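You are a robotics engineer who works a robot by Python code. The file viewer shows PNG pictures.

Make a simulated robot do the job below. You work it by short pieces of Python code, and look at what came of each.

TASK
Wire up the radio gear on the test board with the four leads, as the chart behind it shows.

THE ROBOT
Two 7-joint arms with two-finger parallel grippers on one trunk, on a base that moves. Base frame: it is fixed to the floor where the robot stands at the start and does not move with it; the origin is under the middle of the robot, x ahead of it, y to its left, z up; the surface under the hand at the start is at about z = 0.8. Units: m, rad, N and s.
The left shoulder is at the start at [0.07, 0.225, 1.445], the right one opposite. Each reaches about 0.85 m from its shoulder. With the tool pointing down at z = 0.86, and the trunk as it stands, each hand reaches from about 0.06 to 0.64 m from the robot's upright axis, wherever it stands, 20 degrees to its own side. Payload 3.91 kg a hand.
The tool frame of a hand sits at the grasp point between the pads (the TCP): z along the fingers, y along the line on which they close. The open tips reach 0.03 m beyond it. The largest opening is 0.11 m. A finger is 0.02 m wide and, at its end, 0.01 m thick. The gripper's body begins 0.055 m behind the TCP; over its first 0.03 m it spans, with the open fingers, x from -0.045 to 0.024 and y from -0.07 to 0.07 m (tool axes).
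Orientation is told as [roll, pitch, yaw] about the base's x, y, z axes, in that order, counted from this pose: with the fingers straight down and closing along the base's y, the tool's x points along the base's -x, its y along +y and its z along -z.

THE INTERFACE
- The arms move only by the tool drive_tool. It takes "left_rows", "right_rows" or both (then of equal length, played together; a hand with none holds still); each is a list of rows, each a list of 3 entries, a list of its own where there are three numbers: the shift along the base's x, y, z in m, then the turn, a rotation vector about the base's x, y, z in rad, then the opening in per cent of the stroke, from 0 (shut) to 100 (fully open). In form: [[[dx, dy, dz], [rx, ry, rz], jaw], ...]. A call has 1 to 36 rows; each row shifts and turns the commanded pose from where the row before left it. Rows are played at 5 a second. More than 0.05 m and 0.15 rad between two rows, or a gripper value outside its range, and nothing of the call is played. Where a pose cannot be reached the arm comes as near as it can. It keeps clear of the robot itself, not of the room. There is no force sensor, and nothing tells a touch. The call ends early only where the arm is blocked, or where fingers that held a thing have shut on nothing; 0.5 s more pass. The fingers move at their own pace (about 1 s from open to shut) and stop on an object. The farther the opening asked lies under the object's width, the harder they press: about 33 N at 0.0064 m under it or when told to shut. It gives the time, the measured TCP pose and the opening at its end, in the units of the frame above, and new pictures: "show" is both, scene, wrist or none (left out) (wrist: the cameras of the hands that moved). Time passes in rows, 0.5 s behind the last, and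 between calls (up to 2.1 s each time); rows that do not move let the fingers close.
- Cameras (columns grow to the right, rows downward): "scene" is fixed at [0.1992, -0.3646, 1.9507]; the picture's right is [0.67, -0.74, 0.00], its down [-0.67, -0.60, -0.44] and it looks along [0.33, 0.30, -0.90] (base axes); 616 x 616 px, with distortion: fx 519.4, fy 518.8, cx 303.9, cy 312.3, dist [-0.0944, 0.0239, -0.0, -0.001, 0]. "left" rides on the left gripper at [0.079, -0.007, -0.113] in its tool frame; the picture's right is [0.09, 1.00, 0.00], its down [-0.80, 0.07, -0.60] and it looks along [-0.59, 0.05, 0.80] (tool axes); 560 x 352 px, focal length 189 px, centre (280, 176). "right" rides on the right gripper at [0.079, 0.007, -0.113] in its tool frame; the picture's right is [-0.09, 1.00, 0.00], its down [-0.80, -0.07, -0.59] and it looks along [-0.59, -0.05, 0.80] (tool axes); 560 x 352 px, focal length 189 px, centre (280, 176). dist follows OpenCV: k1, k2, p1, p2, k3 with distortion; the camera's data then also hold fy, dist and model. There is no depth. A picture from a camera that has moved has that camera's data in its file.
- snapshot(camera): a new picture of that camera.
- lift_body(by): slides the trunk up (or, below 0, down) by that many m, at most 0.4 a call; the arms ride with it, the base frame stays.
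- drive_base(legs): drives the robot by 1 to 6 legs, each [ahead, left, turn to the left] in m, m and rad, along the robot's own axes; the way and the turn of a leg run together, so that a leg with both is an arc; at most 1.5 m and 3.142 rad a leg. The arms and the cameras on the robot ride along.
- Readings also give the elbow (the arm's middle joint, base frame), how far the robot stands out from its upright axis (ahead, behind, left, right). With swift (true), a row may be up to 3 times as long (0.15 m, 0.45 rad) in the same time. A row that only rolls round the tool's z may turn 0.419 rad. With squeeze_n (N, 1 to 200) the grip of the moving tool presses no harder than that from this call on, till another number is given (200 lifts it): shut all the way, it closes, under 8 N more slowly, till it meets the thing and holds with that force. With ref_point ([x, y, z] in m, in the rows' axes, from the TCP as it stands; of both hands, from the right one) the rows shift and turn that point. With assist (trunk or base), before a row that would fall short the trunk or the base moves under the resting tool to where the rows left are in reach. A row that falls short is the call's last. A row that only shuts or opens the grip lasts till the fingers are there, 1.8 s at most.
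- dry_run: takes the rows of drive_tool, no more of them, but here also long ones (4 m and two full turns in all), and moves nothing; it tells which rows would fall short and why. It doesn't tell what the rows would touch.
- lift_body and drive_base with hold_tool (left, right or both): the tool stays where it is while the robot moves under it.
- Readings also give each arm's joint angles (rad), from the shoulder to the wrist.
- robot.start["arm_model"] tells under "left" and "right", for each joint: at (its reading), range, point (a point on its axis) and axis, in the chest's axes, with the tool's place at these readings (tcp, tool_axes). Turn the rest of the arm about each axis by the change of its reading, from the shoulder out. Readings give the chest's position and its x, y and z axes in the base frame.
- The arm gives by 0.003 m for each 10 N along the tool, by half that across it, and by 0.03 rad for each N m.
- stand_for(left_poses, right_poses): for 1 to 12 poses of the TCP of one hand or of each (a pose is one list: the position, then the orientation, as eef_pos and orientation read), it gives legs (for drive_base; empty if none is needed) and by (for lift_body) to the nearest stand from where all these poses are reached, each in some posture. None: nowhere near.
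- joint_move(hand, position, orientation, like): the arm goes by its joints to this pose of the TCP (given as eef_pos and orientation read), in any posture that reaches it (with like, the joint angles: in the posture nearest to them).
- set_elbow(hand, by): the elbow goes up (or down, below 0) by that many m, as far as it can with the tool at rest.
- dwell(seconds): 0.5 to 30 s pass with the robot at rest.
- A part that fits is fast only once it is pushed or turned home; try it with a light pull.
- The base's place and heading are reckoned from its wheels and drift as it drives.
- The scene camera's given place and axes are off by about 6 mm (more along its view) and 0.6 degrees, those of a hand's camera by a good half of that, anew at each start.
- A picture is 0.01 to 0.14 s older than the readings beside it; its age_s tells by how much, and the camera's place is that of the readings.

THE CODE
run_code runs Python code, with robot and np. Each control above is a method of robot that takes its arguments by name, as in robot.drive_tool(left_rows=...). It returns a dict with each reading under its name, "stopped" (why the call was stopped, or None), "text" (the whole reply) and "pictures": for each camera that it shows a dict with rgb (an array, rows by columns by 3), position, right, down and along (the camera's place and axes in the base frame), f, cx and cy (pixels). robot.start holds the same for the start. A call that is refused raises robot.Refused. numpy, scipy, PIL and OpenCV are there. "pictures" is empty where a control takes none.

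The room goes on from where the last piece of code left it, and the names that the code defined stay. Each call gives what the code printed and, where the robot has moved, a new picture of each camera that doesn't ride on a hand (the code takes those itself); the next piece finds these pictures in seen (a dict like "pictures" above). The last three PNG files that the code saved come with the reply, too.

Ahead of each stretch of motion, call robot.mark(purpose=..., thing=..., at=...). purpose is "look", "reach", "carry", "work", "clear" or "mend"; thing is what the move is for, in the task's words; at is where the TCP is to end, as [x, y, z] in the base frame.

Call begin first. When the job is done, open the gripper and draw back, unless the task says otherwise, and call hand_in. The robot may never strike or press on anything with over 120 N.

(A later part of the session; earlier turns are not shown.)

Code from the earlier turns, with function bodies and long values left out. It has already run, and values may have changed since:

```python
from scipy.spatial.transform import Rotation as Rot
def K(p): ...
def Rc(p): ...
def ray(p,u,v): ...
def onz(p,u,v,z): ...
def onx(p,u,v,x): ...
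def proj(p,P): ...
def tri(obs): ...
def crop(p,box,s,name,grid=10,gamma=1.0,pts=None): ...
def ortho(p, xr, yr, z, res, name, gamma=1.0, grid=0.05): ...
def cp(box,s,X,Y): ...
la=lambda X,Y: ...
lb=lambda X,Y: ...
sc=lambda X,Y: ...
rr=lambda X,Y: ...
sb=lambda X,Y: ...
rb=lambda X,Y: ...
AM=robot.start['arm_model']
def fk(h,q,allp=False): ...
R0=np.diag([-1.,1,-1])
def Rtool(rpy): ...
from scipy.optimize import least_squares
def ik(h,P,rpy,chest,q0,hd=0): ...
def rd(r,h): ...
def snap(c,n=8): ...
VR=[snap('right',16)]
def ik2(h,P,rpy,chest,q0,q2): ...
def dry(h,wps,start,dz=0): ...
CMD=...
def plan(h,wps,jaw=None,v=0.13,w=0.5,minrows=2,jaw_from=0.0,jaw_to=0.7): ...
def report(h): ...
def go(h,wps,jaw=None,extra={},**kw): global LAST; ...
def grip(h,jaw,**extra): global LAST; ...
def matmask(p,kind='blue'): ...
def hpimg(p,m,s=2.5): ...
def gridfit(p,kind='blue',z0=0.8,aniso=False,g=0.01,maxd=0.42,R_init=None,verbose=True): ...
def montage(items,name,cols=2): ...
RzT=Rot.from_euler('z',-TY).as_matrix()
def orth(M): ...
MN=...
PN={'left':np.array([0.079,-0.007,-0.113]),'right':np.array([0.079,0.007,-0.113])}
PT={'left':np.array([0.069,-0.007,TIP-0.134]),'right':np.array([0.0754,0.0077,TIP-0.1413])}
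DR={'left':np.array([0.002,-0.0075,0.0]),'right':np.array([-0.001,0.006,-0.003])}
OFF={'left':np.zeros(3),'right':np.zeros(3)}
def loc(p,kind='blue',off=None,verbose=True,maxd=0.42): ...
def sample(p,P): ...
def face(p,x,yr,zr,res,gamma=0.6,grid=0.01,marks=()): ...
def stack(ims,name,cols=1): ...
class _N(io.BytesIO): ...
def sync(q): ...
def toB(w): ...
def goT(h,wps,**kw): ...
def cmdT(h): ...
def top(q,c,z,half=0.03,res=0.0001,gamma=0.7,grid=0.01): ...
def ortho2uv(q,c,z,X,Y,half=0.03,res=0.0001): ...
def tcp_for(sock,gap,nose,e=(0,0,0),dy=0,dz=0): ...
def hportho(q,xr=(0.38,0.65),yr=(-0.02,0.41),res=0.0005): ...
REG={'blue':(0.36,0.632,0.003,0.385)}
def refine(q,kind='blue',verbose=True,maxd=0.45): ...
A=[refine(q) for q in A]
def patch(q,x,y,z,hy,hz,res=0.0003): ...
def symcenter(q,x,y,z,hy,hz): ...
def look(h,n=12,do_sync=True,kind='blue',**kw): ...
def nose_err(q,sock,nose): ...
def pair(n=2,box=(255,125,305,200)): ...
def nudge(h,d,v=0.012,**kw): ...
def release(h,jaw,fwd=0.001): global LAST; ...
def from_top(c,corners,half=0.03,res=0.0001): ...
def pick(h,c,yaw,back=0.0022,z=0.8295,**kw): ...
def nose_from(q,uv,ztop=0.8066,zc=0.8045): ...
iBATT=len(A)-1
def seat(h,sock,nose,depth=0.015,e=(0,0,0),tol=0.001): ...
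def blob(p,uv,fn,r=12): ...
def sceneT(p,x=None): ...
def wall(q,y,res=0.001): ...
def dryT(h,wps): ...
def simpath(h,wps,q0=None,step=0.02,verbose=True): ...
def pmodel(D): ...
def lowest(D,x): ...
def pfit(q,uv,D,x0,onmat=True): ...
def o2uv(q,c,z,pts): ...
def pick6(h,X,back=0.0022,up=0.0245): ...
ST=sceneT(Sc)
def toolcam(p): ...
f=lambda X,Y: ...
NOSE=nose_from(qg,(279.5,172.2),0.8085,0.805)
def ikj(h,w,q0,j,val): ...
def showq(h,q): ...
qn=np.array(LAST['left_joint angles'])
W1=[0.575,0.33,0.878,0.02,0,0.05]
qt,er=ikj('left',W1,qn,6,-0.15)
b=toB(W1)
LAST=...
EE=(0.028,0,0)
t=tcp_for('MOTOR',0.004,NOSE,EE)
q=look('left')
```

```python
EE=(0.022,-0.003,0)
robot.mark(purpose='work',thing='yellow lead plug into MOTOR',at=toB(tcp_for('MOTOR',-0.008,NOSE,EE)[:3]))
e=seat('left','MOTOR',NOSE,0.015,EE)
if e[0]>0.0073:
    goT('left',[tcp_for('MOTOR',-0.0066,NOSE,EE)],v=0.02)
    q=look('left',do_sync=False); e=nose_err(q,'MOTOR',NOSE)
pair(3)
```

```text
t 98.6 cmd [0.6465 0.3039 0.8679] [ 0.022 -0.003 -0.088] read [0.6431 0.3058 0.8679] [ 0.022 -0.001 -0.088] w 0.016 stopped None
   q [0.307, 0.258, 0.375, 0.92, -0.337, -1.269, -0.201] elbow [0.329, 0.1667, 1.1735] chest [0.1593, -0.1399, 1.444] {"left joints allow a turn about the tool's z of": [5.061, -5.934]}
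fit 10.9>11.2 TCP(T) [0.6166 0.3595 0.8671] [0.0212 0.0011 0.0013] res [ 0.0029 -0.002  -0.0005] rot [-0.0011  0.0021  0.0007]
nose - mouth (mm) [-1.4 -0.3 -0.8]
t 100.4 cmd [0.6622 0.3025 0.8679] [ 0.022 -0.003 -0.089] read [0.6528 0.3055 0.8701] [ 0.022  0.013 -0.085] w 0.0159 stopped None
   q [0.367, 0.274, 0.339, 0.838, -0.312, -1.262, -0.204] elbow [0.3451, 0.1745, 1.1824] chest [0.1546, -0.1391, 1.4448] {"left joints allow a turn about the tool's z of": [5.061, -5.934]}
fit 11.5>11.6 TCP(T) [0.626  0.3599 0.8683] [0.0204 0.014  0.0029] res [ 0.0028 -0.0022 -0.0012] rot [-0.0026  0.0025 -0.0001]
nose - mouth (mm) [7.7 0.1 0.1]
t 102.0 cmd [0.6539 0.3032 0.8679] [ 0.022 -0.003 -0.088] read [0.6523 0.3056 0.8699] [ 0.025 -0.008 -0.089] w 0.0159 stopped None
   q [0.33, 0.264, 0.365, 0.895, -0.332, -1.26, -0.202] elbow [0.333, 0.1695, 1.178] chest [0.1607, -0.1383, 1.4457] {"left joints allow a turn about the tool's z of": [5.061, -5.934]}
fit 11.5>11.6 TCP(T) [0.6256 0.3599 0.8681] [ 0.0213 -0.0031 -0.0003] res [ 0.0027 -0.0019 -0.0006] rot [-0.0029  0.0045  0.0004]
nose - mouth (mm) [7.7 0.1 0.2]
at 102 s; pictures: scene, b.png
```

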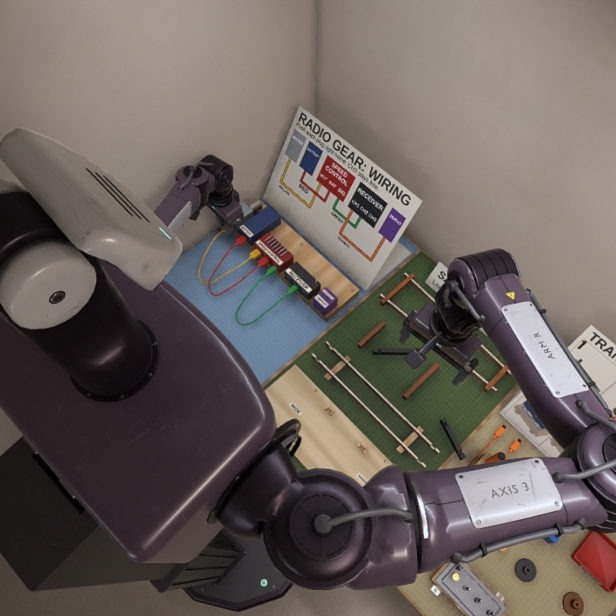

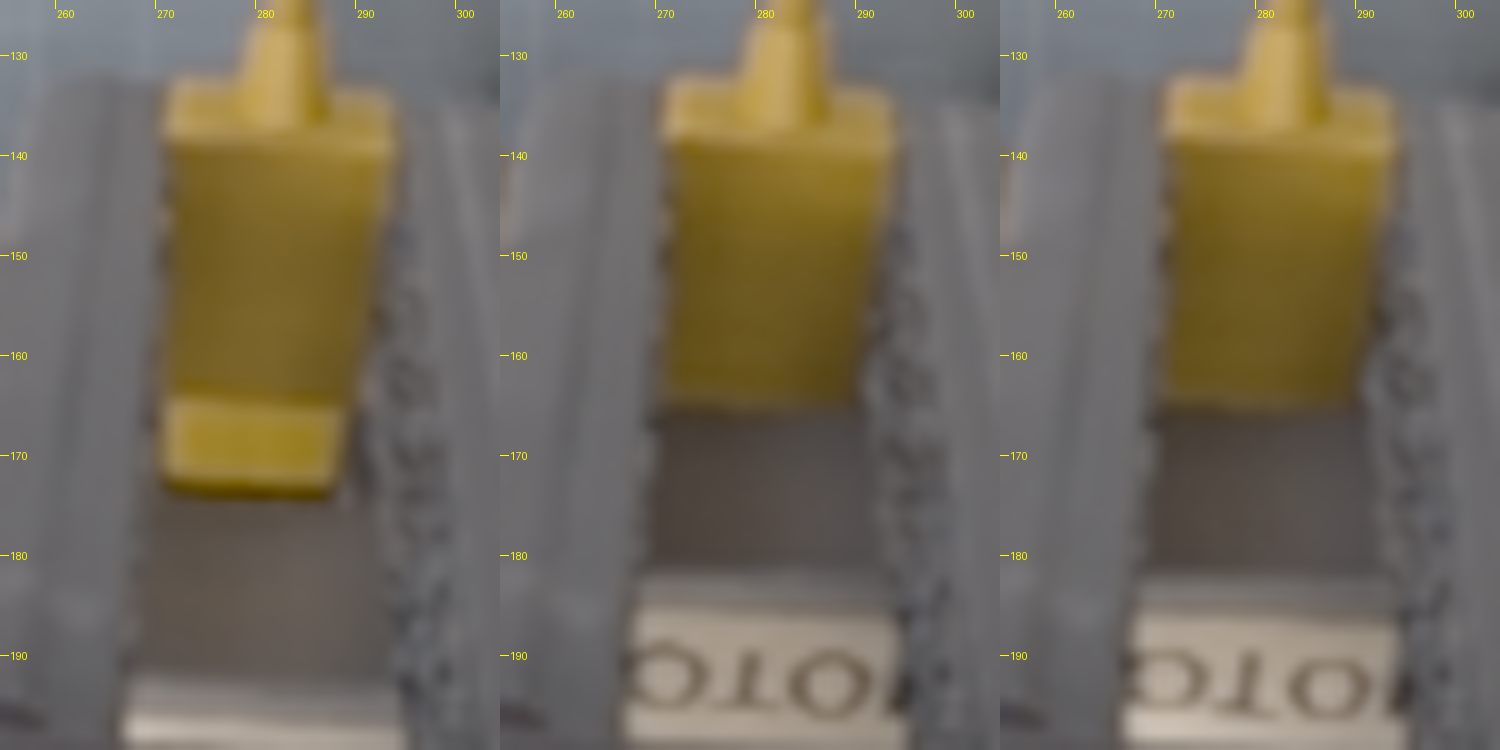

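```python
REG['green']=(0.36,0.95,-0.40,-0.03); REG['tan']=(0.36,0.745,-0.9,-0.425)
OFF['right']=np.array([0.0025,-0.002,0])
pr=snap('right',24)
for p_,k in [(VR[0],'blue'),(pr,'blue'),(pr,'green'),(pr,'tan'),(VR[0],'tan')]:
    print(k,end=' '); qq=refine(loc(p_,kind=k,maxd=0.5),k,maxd=0.5)
def rawT(p):
    h=p['cam']; Rt=orth(Rc(p))@MN[h].T; E=Rot.from_rotvec(DR[h]).as_matrix(); tcp=p['position']-Rt@PN[h]
    q=dict(p); q['T']=RzT@tcp+OFF[h]; q['Rt']=RzT@Rt; q['position']=q['T']+q['Rt']@E@PT[h]; q['right'],q['down'],q['along']=(q['Rt']@E@MN[h]).T; return q
qr=rawT(pr)
stack([ortho(x,(0.5,0.82),(-0.62,-0.36),0.804,0.0004,_N(),gamma=0.9,grid=0.02) for x in (qr,ST)],'a.png',2)
crop(qr,(100,30,240,210),7,'b.png')
```

```text
blue score [2.5 2.1] TCP(T) [ 0.474  -0.1375  1.0964] [ 0.0018 -0.0011  0.0887] res [ 0.0059 -0.0029  0.0012] res2 [ 0.0045 -0.0011  0.0004] rot [ 0.0015 -0.0016  0.0012]
fit 3.2>3.2 TCP(T) [ 0.4741 -0.1374  1.0969] [ 0.0012 -0.      0.0885] res [ 0.0053 -0.002   0.0013] rot [ 0.001  -0.0013  0.    ]
blue score [2.9 2.4] TCP(T) [ 0.6357 -0.2623  1.1006] [-0.0037 -0.002   0.0873] res [ 0.0006 -0.0007  0.004 ] res2 [ 0.0015 -0.0016  0.0041] rot [-0.0032 -0.0051 -0.0002]
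fit 3.3>3.5 TCP(T) [ 0.6382 -0.2607  1.087 ] [0.0129 0.0033 0.0888] res [ 0.0035  0.0004 -0.0095] rot [0.013  0.0009 0.0013]
green score [7.5 8. ] TCP(T) [ 0.6384 -0.2619  1.0967] [0.0016 0.0044 0.0886] res [ 0.0033 -0.0004  0.0001] res2 [ 0.0042 -0.0013  0.0002] rot [0.0016 0.0019 0.0011]
fit 9.2>9.2 TCP(T) [ 0.6382 -0.2622  1.0965] [0.0024 0.0037 0.0882] res [ 0.0036 -0.0011 -0.    ] rot [0.0024 0.0013 0.0007]
tan score [3.1 2.7] TCP(T) [ 0.639  -0.2617  1.0941] [-0.0024  0.0056  0.0871] res [ 0.0039 -0.0001 -0.0025] res2 [ 0.0048 -0.001  -0.0024] rot [-0.0025  0.0026 -0.0004]
fit 3.8>3.9 TCP(T) [ 0.6375 -0.2613  1.0986] [0.0031 0.0027 0.0883] res [ 0.0029 -0.0002  0.0021] rot [0.0032 0.0003 0.0008]
tan score [1.6 1.5] TCP(T) [ 0.467  -0.137   1.0954] [-0.0004  0.0049  0.0858] res [-0.0012 -0.0024  0.0001] res2 [-0.0025 -0.0006 -0.0006] rot [-0.0012  0.0042 -0.0017]
fit 3.0>3.0 TCP(T) [ 0.4655 -0.1367  1.0959] [-0.0003  0.0038  0.0887] res [-0.0034 -0.0013  0.0002] rot [-0.0005  0.0025  0.0002]
at 102 s; pictures: a.png, b.png
```

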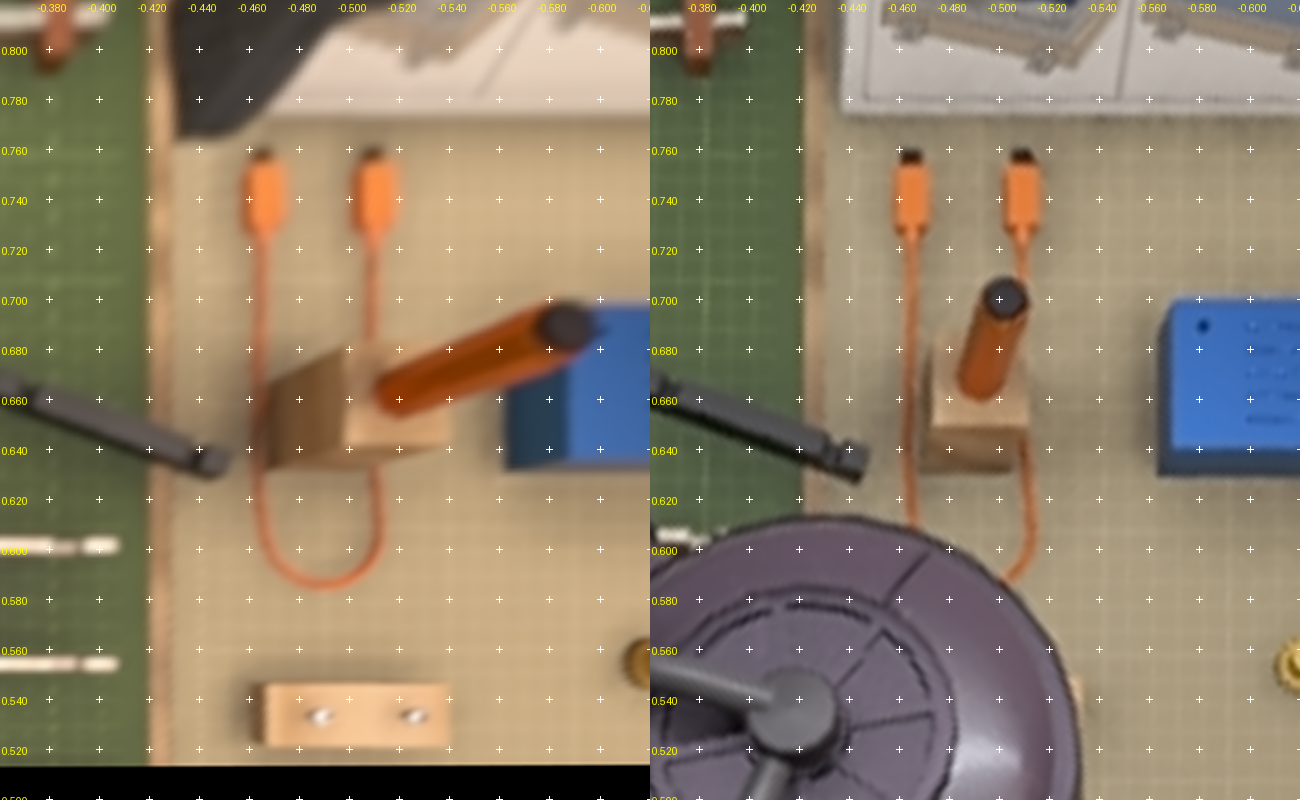

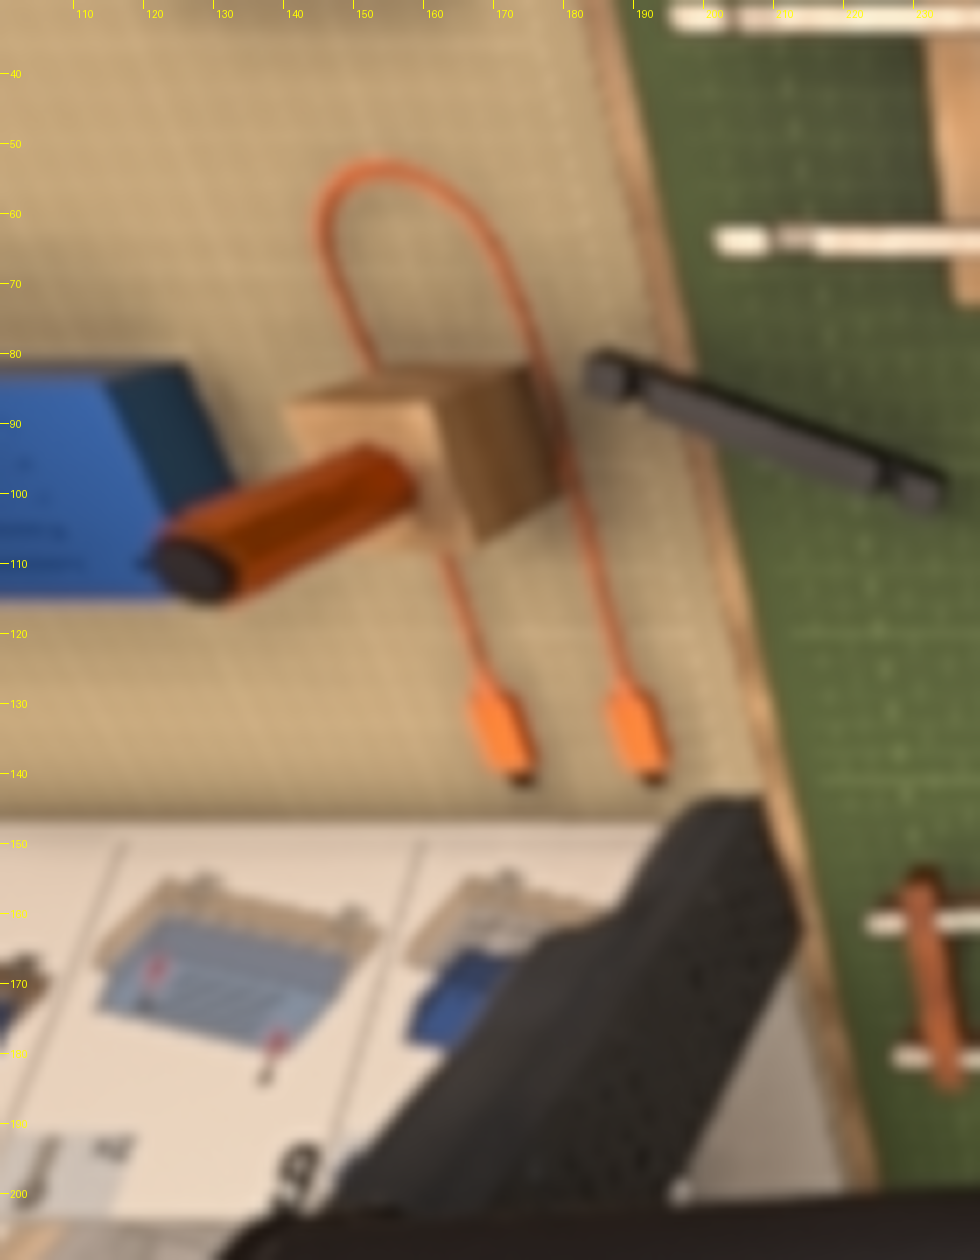

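```python
rb2=lambda X,Y:(qr,*cp((100,30),7,X,Y)); sb2=lambda X,Y:(ST,*cp((430,400),9,X,Y))
print('driver top',tri([rb2(193,570),sb2(644,505)]))
print('poster red dot (panel 5) / divider', onx(qr,*cp((100,30),7,340,1190),0.83), [ (onz(qr,*cp((100,30),7,340,1190),z)).round(3) for z in (0.84,0.86,0.88,0.9)], onz(qr,*cp((100,30),7,421,845),0.805))
print('block top',tri([rb2(428,400),sb2(425,568)]))
CMD['right'][0]=RzT.T@qr['T']; CMD['right'][1]=Rot.from_matrix(RzT.T@qr['Rt']@R0.T); print(cmdT('right'))
def tourR(pt):
    return [[0.735,-0.509,0.99,0,0.03,0.25],[0.739,-0.509,0.829,0,0.06,0.25],[0.73,-0.515,0.93,0,0.03,0.25],[0.685,-0.53,0.99,0,0,0.2],[0.62,-0.51,1.06,0,pt*0.4,0.1],[0.63,-0.45,1.14,0,pt*0.8,0.1],[0.69,-0.43,1.2,0,pt,0.1],[0.66,-0.35,1.23,0,pt,0.1],[0.56,0.05,1.22,0,pt,0.4],[0.5,0.05,1.1,0,pt*0.7,0.3],[0.48,0.02,1.0,0,pt*0.4,0.2],[0.58,0.02,0.89,0,0,0],[0.63,0.027,0.867,0,0.06,0]]
for dz in (0,0.06):
  for pt in (0,-0.6,-1.0):
    print(dz,pt,dry('right',[toB(w) for w in tourR(pt)],(CMD['right'][0],CMD['right'][1].as_euler('xyz')),dz))
simpath('right',tourR(-0.8))
```

```text
driver top (array([ 0.64990838, -0.48597012,  0.93015143]), [array([0. , 0.1]), array([-0.,  0.])])
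poster red dot (panel 5) / divider [ 0.83       -0.53004932  0.92646486] [array([ 0.911, -0.611,  0.84 ]), array([ 0.893, -0.593,  0.86 ]), array([ 0.874, -0.574,  0.88 ]), array([ 0.855, -0.555,  0.9  ])] [ 0.78234838 -0.55106386  0.805     ]
block top (array([ 0.63125276, -0.46839644,  0.85439864]), [array([ 0. , -0.1]), array([ 0.1, -0. ])])
(array([ 0.63758966, -0.26358544,  1.09658564]), array([-0.00010532,  0.00272809,  0.08745919]))
0 0 right hand would fall short: row 2, 13 (row 2: joint 3 at its end (1 is at the shoulder); short by 0.021 m and 0.0 rad; the last pose is in reach with the trunk moved by -0.15 m; with assist the robot looks for a place from which the rows are in reach)
0 -0.6 right hand would fall short: row 2, 9, 10, 11, 13 (row 2: joint 3 at its end (1 is at the shoulder); short by 0.021 m and 0.0 rad; the last pose is in reach with the trunk moved by -0.15 m; with assist the robot looks for a place from which the rows are in reach)
0 -1.0 right hand would fall short: row 2, 12, 13 (row 2: joint 3 at its end (1 is at the shoulder); short by 0.021 m and 0.0 rad; the last pose is in reach with the trunk moved by -0.15 m; with assist the robot looks for a place from which the rows are in reach)
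0.06 0 right hand would fall short: row 10, 11, 13 (row 10: joint 5, 7 at its end (1 is at the shoulder); short by 0.032 m and 0.035 rad; the last pose is in reach with the trunk moved by -0.1 m; with assist the robot looks for a place from which the rows are in reach)
0.06 -0.6 right hand would fall short: row 9, 10, 11, 12, 13 (row 9: joint 5, 7 at its end (1 is at the shoulder); short by 0.25 m and 0.192 rad; the last pose is in reach with the trunk moved by -0.1 m; with assist the robot looks for a place from which the rows are in reach)
0.06 -1.0 right hand would fall short: row 9, 10, 11, 12, 13 (row 9: joint 4, 5 at its end (1 is at the shoulder); short by 0.333 m and 0.227 rad; the last pose is in reach with the trunk moved by -0.1 m; with assist the robot looks for a place from which the rows are in reach)
[ 0.735 -0.509  0.99   0.     0.03   0.25 ] [ 1.37  0.79 -2.    0.93 -1.05  0.21  1.64] 0.0 elbow [ 0.49 -0.52  1.39] j5 [ 0.738 -0.492  1.253]
[ 0.739 -0.509  0.829  0.     0.06   0.25 ] [ 0.92  0.32 -2.52  0.13 -0.46  0.73  2.04] 0.0159 elbow [ 0.48 -0.4   1.26] j5 [ 0.698 -0.464  1.082]
[ 0.73  -0.515  0.93   0.     0.03   0.25 ] [ 1.06  0.44 -1.31  0.08 -1.19 -0.09  0.99] 0.0103 elbow [ 0.51 -0.43  1.32] j5 [ 0.751 -0.525  1.191]
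[ 0.685 -0.53   0.99   0.     0.     0.2  ] [ 0.87  1.01 -1.12  1.13 -1.27 -0.24  1.46] 0.0 elbow [ 0.42 -0.57  1.34] j5 [ 0.687 -0.548  1.253]
[ 0.62 -0.51  1.06  0.   -0.32  0.1 ] [ 0.64  1.54 -1.1   1.9  -0.83 -0.25  1.81] 0.0 elbow [ 0.31 -0.64  1.43] j5 [ 0.544 -0.536  1.311]
[ 0.63 -0.45  1.14  0.   -0.64  0.1 ] [ 0.66  1.72 -1.11  2.23 -0.53 -0.43  1.88] 0.0 elbow [ 0.27 -0.64  1.47] j5 [ 0.487 -0.494  1.353]
[ 0.69 -0.43  1.2   0.   -0.8   0.1 ] [ 0.75  1.63 -1.01  2.2  -0.59 -0.47  1.9 ] 0.0 elbow [ 0.29 -0.64  1.45] j5 [ 0.518 -0.48   1.387]
[ 0.66 -0.35  1.23  0.   -0.8   0.1 ] [ 0.86  1.43 -0.92  2.37 -0.98 -0.68  2.21] 0.0 elbow [ 0.33 -0.63  1.42] j5 [ 0.506 -0.403  1.423]
[ 0.56  0.05  1.22  0.   -0.8   0.4 ] [ 1.46  0.02 -1.57  1.88 -1.42 -0.9   2.95] 0.0243 elbow [ 0.55 -0.3   1.41] j5 [ 0.466 -0.029  1.42 ]
[ 0.5   0.05  1.1   0.   -0.56  0.3 ] [ 1.1  -0.06 -1.62  1.71 -1.42 -1.02  2.95] 0.0265 elbow [ 0.52 -0.28  1.31] j5 [ 0.455 -0.002  1.315]
[ 0.48  0.02  1.    0.   -0.32  0.2 ] [ 0.91 -0.06 -1.63  1.5  -1.42 -0.96  2.95] 0.0041 elbow [ 0.49 -0.28  1.26] j5 [0.469 0.002 1.238]
[0.58 0.02 0.89 0.   0.   0.  ] [ 0.89 -0.28 -1.56  0.59 -1.1  -0.5   2.4 ] 0.0 elbow [ 0.47 -0.22  1.27] j5 [ 0.606 -0.004  1.146]
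[0.63  0.027 0.867 0.    0.06  0.   ] [ 0.63 -0.35 -0.65  0.43 -0.41 -1.1   1.18] 0.0099 elbow [ 0.42 -0.21  1.23] j5 [ 0.609 -0.045  1.093]
at 102 s; pictures: scene
```

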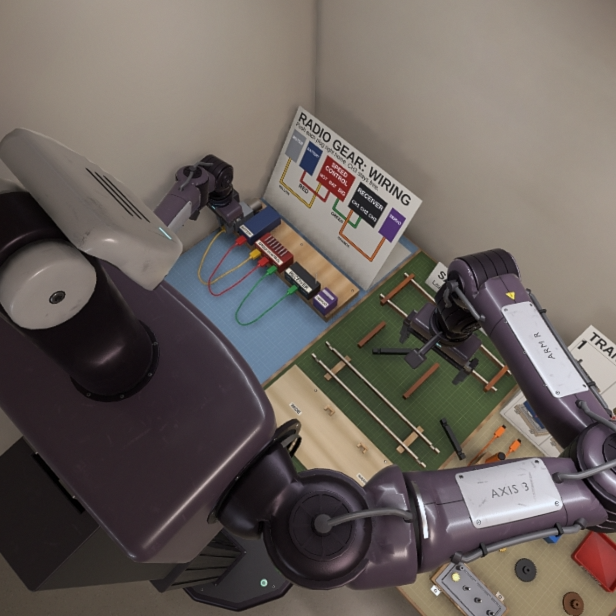

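```python
def dryoff(h,wps,offs):
    return dry(h,[list(np.array(toB(w))-np.r_[o,0,0,0]) for w,o in zip(wps,offs)],(CMD[h][0],CMD[h][1].as_euler('xyz')))
T0=cmdT('left')[0]
for w in ([0.62,0.19,1.0,0],[0.62,0.19,1.03,0],[0.60,0.19,1.0,0],[0.62,0.19,1.02,0,-0.3,0]):
    print(w,dryT('left',[[*(T0+[0,-0.001,0.022]),0.022,0,0],[0.615,0.32,0.92,0],w]))
pickw=[[0.739,-0.509,0.93,0,0.05,0.25],[0.739,-0.509,0.829,0,0.05,0.25],[0.73,-0.515,0.93,0,0.03,0.25],[0.685,-0.53,0.99,0,0,0.25]]
for pt in (-0.3,-0.6):
  for yw_,rl in ((0.4,0),(0.8,0),(0.4,0.4)):
    w1=pickw+[[0.62,-0.51,1.06,0,pt*0.5,0.25],[0.63,-0.45,1.14,0,pt*0.8,0.25],[0.69,-0.43,1.2,0,pt,0.25],[0.64,-0.3,1.22,0,pt,0.3]]
    w2=[[0.52,0.10,1.2,rl,pt,yw_],[0.50,0.09,1.12,rl,pt,yw_],[0.51,0.04,1.0,rl/2,pt*0.5,yw_/2],[0.59,0.025,0.89,0,0,0],[0.63,0.027,0.867,0,0.05,0],[0.62,0.027,0.89,0],[0.44,0.15,0.86,2.0],[0.44,0.15,0.83,2.0],[0.63,0.136,0.867,0]]
    print(pt,yw_,rl,dryoff('right',w1+w2,[[0,0,-0.09]]*len(w1)+[[0,0.12,-0.09]]*len(w2)))
```

```text
[0.62, 0.19, 1.0, 0] every row is in reach
[0.62, 0.19, 1.03, 0] every row is in reach
[0.6, 0.19, 1.0, 0] every row is in reach
[0.62, 0.19, 1.02, 0, -0.3, 0] every row is in reach
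-0.3 0.4 0 right hand would fall short: row 9, 10, 11, 12 (row 9: joint 5, 7 at its end (1 is at the shoulder); short by 0.098 m and 0.035 rad; another posture of the arm reaches the last pose; with assist the robot looks for a place from which the rows are in reach)
-0.3 0.8 0 every row is in reach
-0.3 0.4 0.4 every row is in reach
-0.6 0.4 0 right hand would fall short: row 9, 10, 11, 12 (row 9: joint 5, 7 at its end (1 is at the shoulder); short by 0.161 m and 0.035 rad; another posture of the arm reaches the last pose; with assist the robot looks for a place from which the rows are in reach)
-0.6 0.8 0 every row is in reach
-0.6 0.4 0.4 every row is in reach
at 102 s; pictures: scene
```

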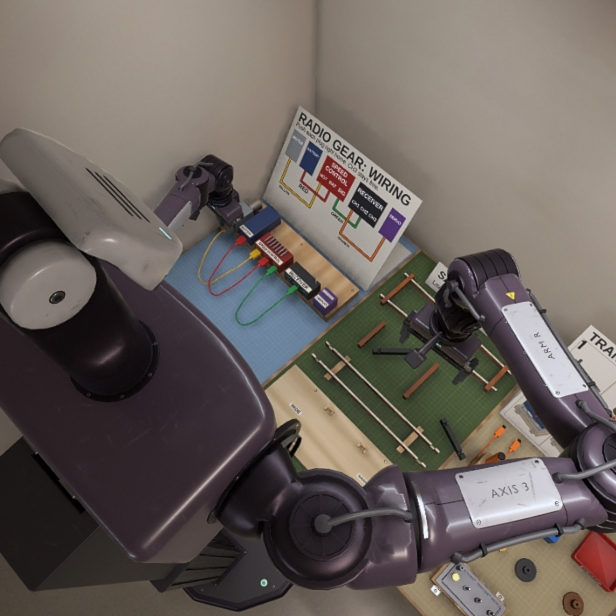

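```python
T0=cmdT('left')[0]
wl=[[*(T0+[0.001,-0.001,0.022]),0.022,0,0],[0.618,0.325,0.93,0.01,0,0],[0.615,0.195,1.03,0]]
simpath('left',wl)
wr=[[0.735,-0.509,1.03,0,0.04,0.25]]; simpath('right',wr)
robot.mark(purpose='clear',thing='yellow lead plug in MOTOR',at=toB(wl[-1][:3]))
release('left',24)
goT('left',wl,v=0.11)
robot.mark(purpose='reach',thing='orange lead plug',at=toB([0.739,-0.509,0.83]))
goT('right',wr,jaw=30,v=0.14)
OFF['right']=np.array([0.003,-0.001,0])
q=look('right',kind='tan'); print(LAST['stands out'])
crop(q,(0,0,560,260),2.5,'a.png',grid=20)
ql=look('left'); crop(ql,(100,40,460,200),4,'b.png',grid=20)
```

```text
[0.626 0.359 0.89  0.022 0.    0.   ] [ 0.33  0.25  0.37  0.95 -0.34 -1.33 -0.19] 0.0 elbow [0.32 0.2  1.18] j5 [0.554 0.341 1.098]
[0.618 0.325 0.93  0.01  0.    0.   ] [ 0.24  0.15  0.42  1.22 -0.38 -1.5  -0.15] 0.0 elbow [0.3  0.17 1.16] j5 [0.544 0.312 1.126]
[0.615 0.195 1.03  0.    0.    0.   ] [ 0.13 -0.05  0.25  1.69 -0.34 -1.83  0.  ] 0.0 elbow [0.28 0.1  1.15] j5 [0.542 0.195 1.201]
[ 0.735 -0.509  1.03   0.     0.04   0.25 ] [ 1.46  0.84 -1.98  1.02 -1.15  0.19  1.64] 0.0 elbow [ 0.49 -0.53  1.41] j5 [ 0.741 -0.493  1.294]
w 0.0268
t 105.5 cmd [0.6298 0.1399 1.03  ] [ 0.     0.    -0.088] read [0.6453 0.2974 0.8652] [ 0.027  0.007 -0.089] w 0.0272 stopped stopped in row 1 (left hand): the arm was blocked; the commanded pose is now the measured one
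   q [0.417, 0.466, 0.028, 0.717, -0.824, -1.033, 0.431] elbow [0.3505, 0.2193, 1.2064] chest [0.1551, -0.1455, 1.4443] {"left joints allow a turn about the tool's z of": [5.061, -5.934], 'stopped in row 1 (left hand)': 'the arm was blocked; the commanded pose is now the measured one'}
t 108.2 cmd [ 0.6871 -0.572   1.03  ] [0.    0.04  0.162] read [ 0.6814 -0.572   1.0297] [-0.001  0.039  0.162] w 0.0331 stopped None
   q [1.473, 0.874, -1.972, 1.086, -1.154, 0.159, 1.665] elbow [0.4247, -0.5841, 1.4192] chest [0.1581, -0.1421, 1.4453] {"right joints allow a turn about the tool's z of": [1.396, -4.887]}
fit 4.5>5.1 TCP(T) [ 0.7263 -0.5089  1.0296] [0.0009 0.0518 0.2503] res [-0.0036 -0.0001  0.0001] rot [0.0018 0.0124 0.0009]
[0.583, 0.265, 0.52, 0.519]
fit 11.2>11.5 TCP(T) [0.6206 0.3499 0.8635] [ 0.0256  0.0144 -0.0026] res [ 0.0028 -0.0016 -0.0002] rot [-0.0019  0.0022 -0.0008]
at 108 s; pictures: scene, a.png, b.png
```

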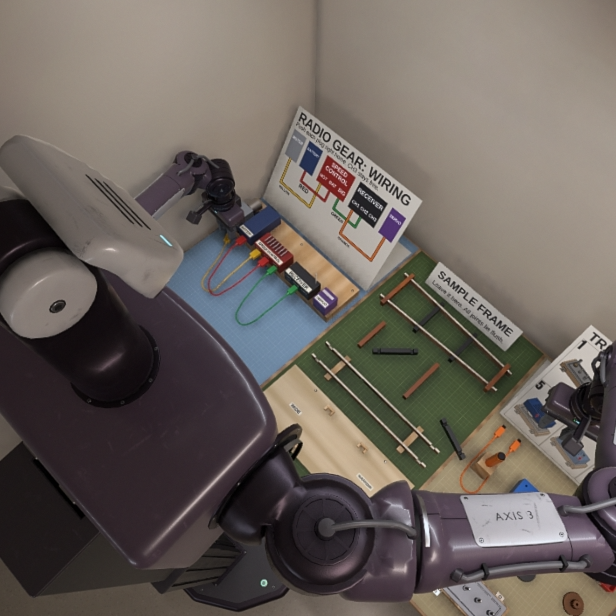

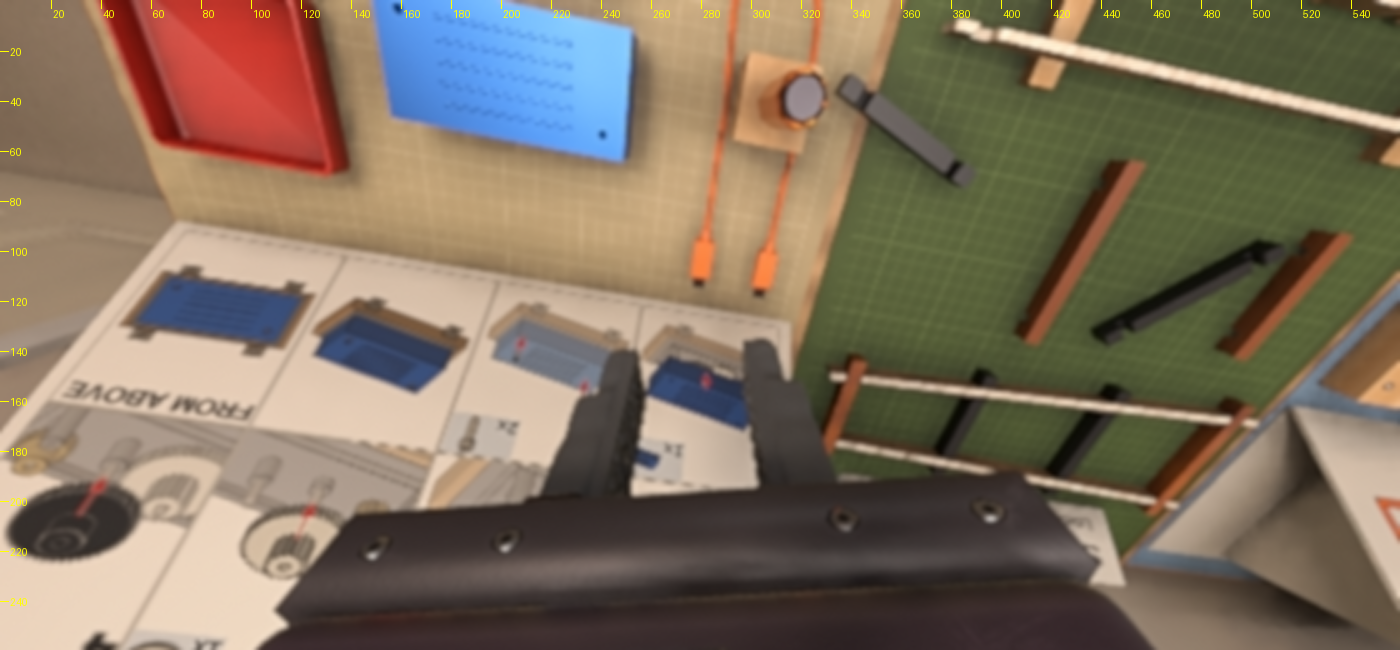

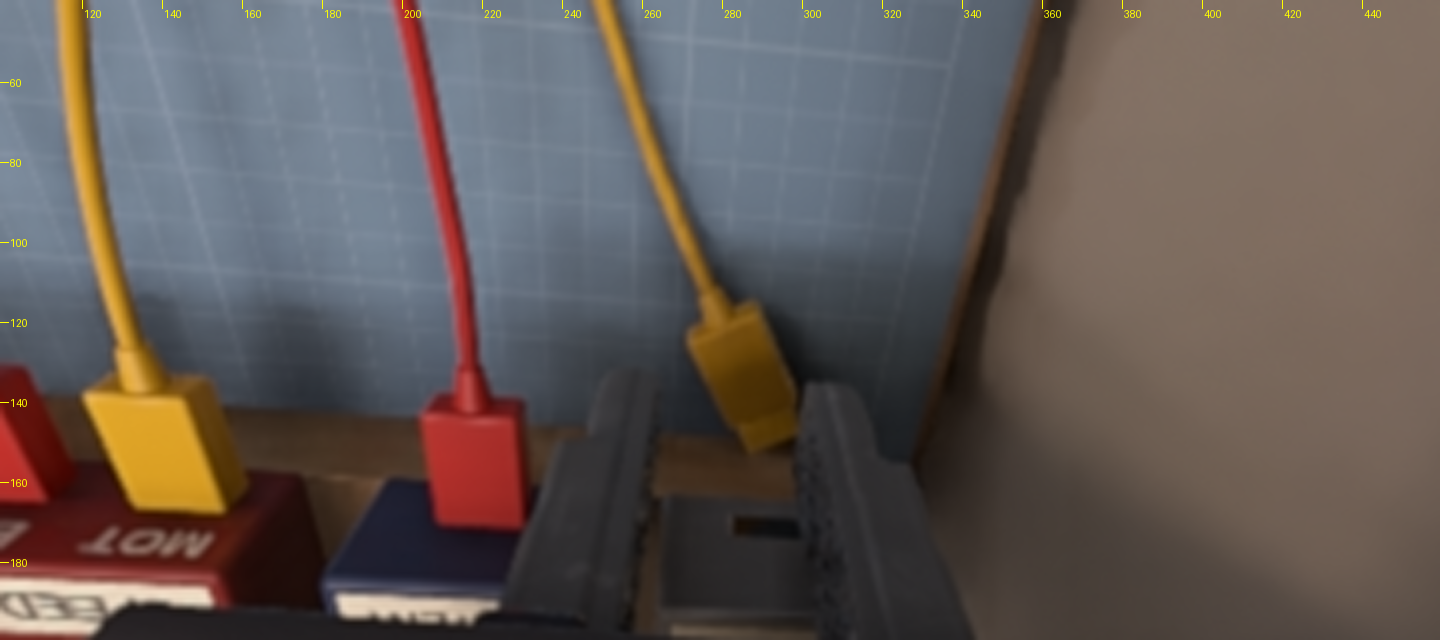

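```python
print(LAST['text'])
qn=np.array(LAST['left_joint angles']); showq('left',qn)
gp=np.array([0.62,0.36])
stack([top(ql,gp,0.810,half=0.035,res=0.0001),crop(ql,(255,100,325,170),10,_N(),gamma=0.6)],'b.png',2)
s=sceneT(snap('scene',16)); crop(s,(150,130,330,320),7,'a.png',gamma=0.7)
```

```text
time_s: 108.2
left_eef_pos: [0.6465, 0.2955, 0.8642]
left_orientation: [0.026, 0.012, -0.089]
left_width: 0.0269
left_joint angles: [0.415, 0.463, 0.028, 0.726, -0.827, -1.04, 0.436]
left_elbow: [0.3511, 0.2185, 1.2068]
right_eef_pos: [0.6814, -0.572, 1.0297]
right_orientation: [-0.001, 0.039, 0.162]
right_width: 0.0331
right_joint angles: [1.473, 0.874, -1.972, 1.086, -1.154, 0.159, 1.665]
right_elbow: [0.4247, -0.5841, 1.4192]
right joints allow a turn about the tool's z of: [1.396, -4.887]
trunk travel left (down, up): [-0.94, 0.0]
robot x, y, heading: [0.1532, -0.1396, 0.002]
stands out: [0.583, 0.265, 0.52, 0.519]
chest position: [0.1581, -0.1421, 1.4453]
chest axes: [[1.0, -0.0005, -0.0031], [0.0005, 1.0, 0.0021], [0.0031, -0.0021, 1.0]]
[ 0.42  0.46  0.03  0.73 -0.83 -1.04  0.44] tcp [0.617 0.353 0.868] [ 0.03  0.   -0.  ] elbow [0.329 0.248 1.209] j5 [0.559 0.374 1.097]
at 108 s; pictures: b.png, a.png
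```

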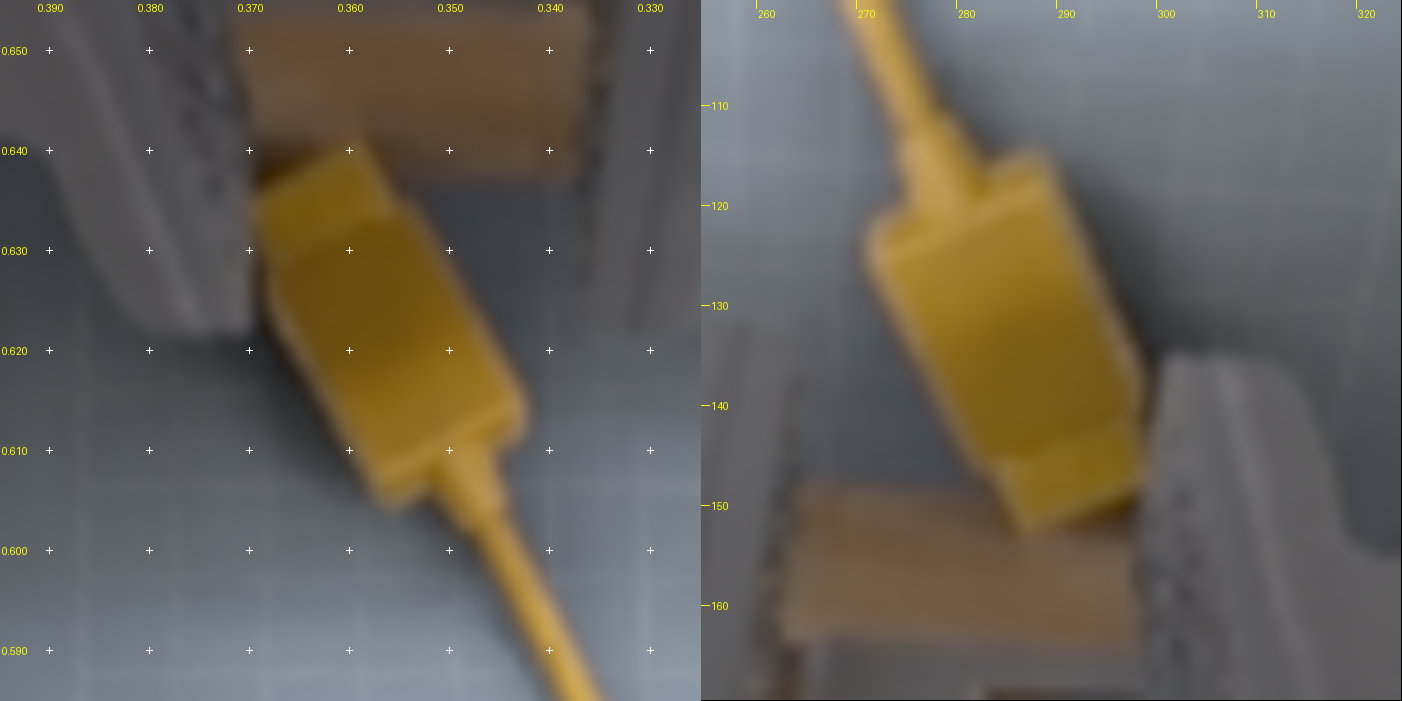

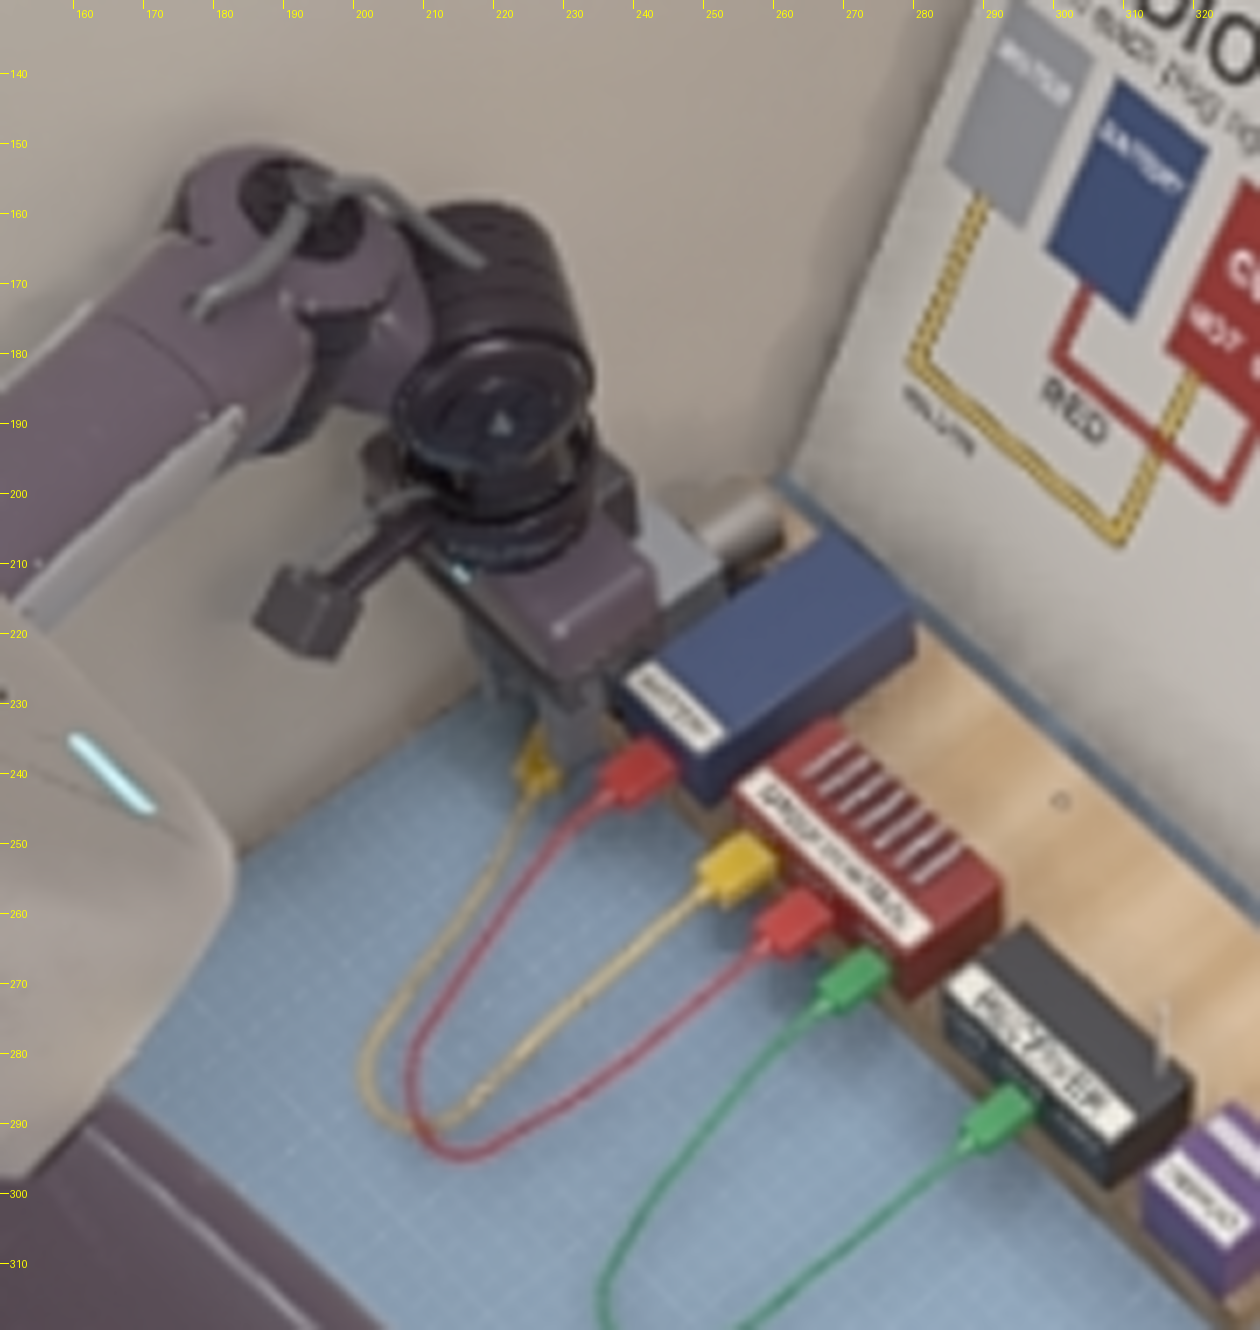

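```python
wnow=list(cmdT('left')[0])+list(cmdT('left')[1])
qa,_=ikj('left',wnow,qn,6,qn[6]); qt,er=ikj('left',wnow,qn,6,-0.3); showq('left',qa); showq('left',qt)
by=float(fk('left',qt,True)[2][3][2]-fk('left',qa,True)[2][3][2]); print(by)
robot.mark(purpose='mend',thing='yellow lead plug, knocked out of MOTOR',at=toB([0.6185,0.354,0.83]))
LAST=robot.set_elbow(hand='left',by=by); report('left'); print(LAST['stands out'],LAST['chest axes'])
q=look('left')
showq('left',np.array(LAST['left_joint angles']))
stack([top(q,gp,0.810,half=0.035,res=0.0001),crop(q,(255,100,325,170),10,_N(),gamma=0.6)],'b.png',2)
wps=[[0.618,0.3535,0.848,0.02,0,0.25],[0.6183,0.3535,0.8297,0.02,0,0.25]]
simpath('left',wps+[[0.61,0.355,0.845,0.022,0,0.15],[0.614,0.3595,0.868,0.024,0,0]]); print(dryT('left',wps))
```

```text
[ 0.45  0.46 -0.01  0.67 -0.81 -1.03  0.44] tcp [0.621 0.35  0.864] [ 0.03  0.01 -0.  ] elbow [0.337 0.247 1.213] j5 [0.566 0.371 1.094]
[ 0.35  0.24  0.34  0.86 -0.2  -1.26 -0.3 ] tcp [0.621 0.35  0.864] [ 0.03  0.01 -0.  ] elbow [0.325 0.19  1.18 ] j5 [0.555 0.324 1.077]
-0.03260487901601555
t 109.4 cmd [0.6491 0.2937 0.8635] [ 0.026  0.014 -0.091] read [0.647  0.2984 0.8639] [ 0.026  0.012 -0.09 ] w 0.0269 stopped None
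   q [0.323, 0.274, 0.33, 0.887, -0.374, -1.258, -0.136] elbow [0.3296, 0.172, 1.1808] chest [0.1586, -0.1398, 1.4449] {}
[0.584, 0.265, 0.495, 0.517] [[1.0, -0.0004, -0.0044], [0.0004, 1.0, 0.0002], [0.0044, -0.0002, 1.0]]
fit 11.2>11.4 TCP(T) [0.6208 0.352  0.8631] [ 0.0236  0.0144 -0.0024] res [ 0.0024 -0.0024 -0.0008] rot [-0.0027  0.0028 -0.0011]
[ 0.32  0.27  0.33  0.89 -0.37 -1.26 -0.14] tcp [0.616 0.356 0.869] [ 0.03  0.   -0.  ] elbow [0.316 0.202 1.179] j5 [0.546 0.341 1.082]
[0.618 0.354 0.848 0.02  0.    0.25 ] [ 0.36  0.25  0.33  0.78 -0.23 -1.2  -0.02] 0.0 elbow [0.33 0.2  1.18] j5 [0.552 0.33  1.065]
[0.618 0.354 0.83  0.02  0.    0.25 ] [ 0.41  0.27  0.31  0.66 -0.21 -1.12 -0.04] 0.0 elbow [0.34 0.2  1.19] j5 [0.555 0.33  1.052]
[0.61  0.355 0.845 0.022 0.    0.15 ] [ 0.34  0.26  0.33  0.8  -0.29 -1.19 -0.07] 0.0 elbow [0.32 0.2  1.18] j5 [0.543 0.335 1.063]
[0.614 0.36  0.868 0.024 0.    0.   ] [ 0.32  0.28  0.34  0.88 -0.38 -1.25 -0.14] 0.0 elbow [0.32 0.2  1.18] j5 [0.543 0.345 1.081]
every row is in reach
at 109 s; pictures: scene, b.png
```

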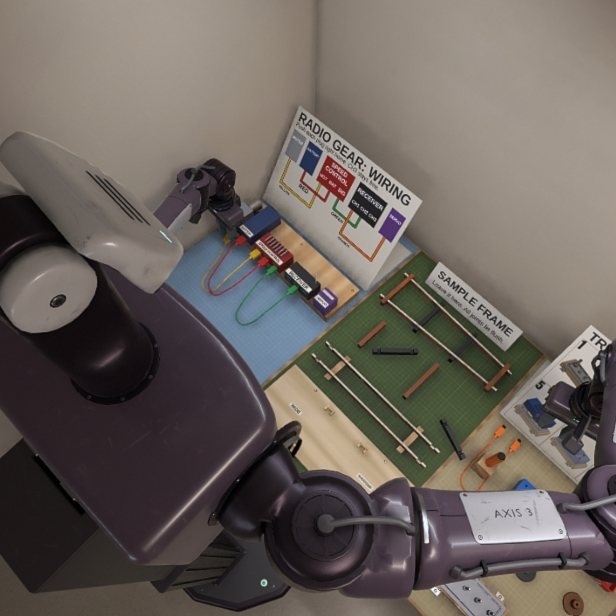

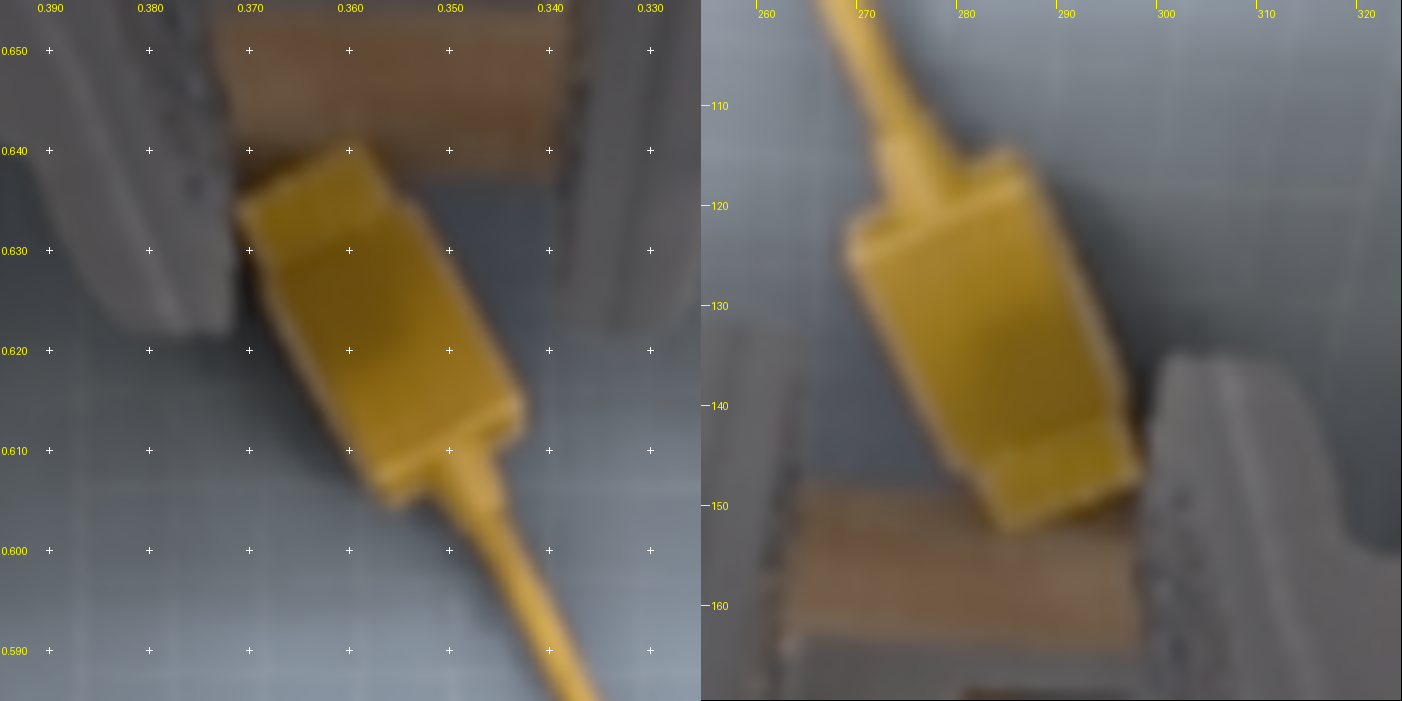

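```python
_go=go
def go(h,wps,**kw):
    _go(h,wps,**kw)
    if LAST['stopped']: raise RuntimeError(LAST['stopped'])
gp,gy=from_top(gp,[(268,283),(413,203),(375,478),(522,398)],half=0.035)
goT('left',[[0.6183,0.353,0.846,0.02,0,0.25]],jaw=28,v=0.04,w=0.35)
q=look('left'); showq('left',np.array(LAST['left_joint angles']))
print('beyond TCP',LAST['stands out'][2]+LAST['robot x, y, heading'][1]-LAST['left_eef_pos'][1])
crop(q,(180,80,360,200),7,'b.png',gamma=0.6)
```

```text
centre [0.621  0.3556] yaw 0.506 L 0.0223 W 0.0166
t 111.3 cmd [0.6471 0.297  0.846 ] [0.02  0.    0.162] read [0.6447 0.301  0.8467] [ 0.019 -0.006  0.161] w 0.0298 stopped None
   q [0.339, 0.251, 0.356, 0.82, -0.251, -1.201, -0.026] elbow [0.3357, 0.1688, 1.1783] chest [0.1584, -0.14, 1.4449] {"left joints allow a turn about the tool's z of": [5.411, -5.585]}
fit 12.5>12.9 TCP(T) [0.6183 0.3543 0.8456] [ 0.0181 -0.0074  0.2493] res [ 0.0025 -0.0038 -0.0005] rot [-0.002  -0.0003  0.0001]
[ 0.34  0.25  0.36  0.82 -0.25 -1.2  -0.03] tcp [0.614 0.357 0.85 ] [ 0.02 -0.01  0.25] elbow [0.321 0.196 1.18 ] j5 [0.544 0.334 1.066]
beyond TCP 0.05840000000000001
at 111 s; pictures: scene, b.png
```

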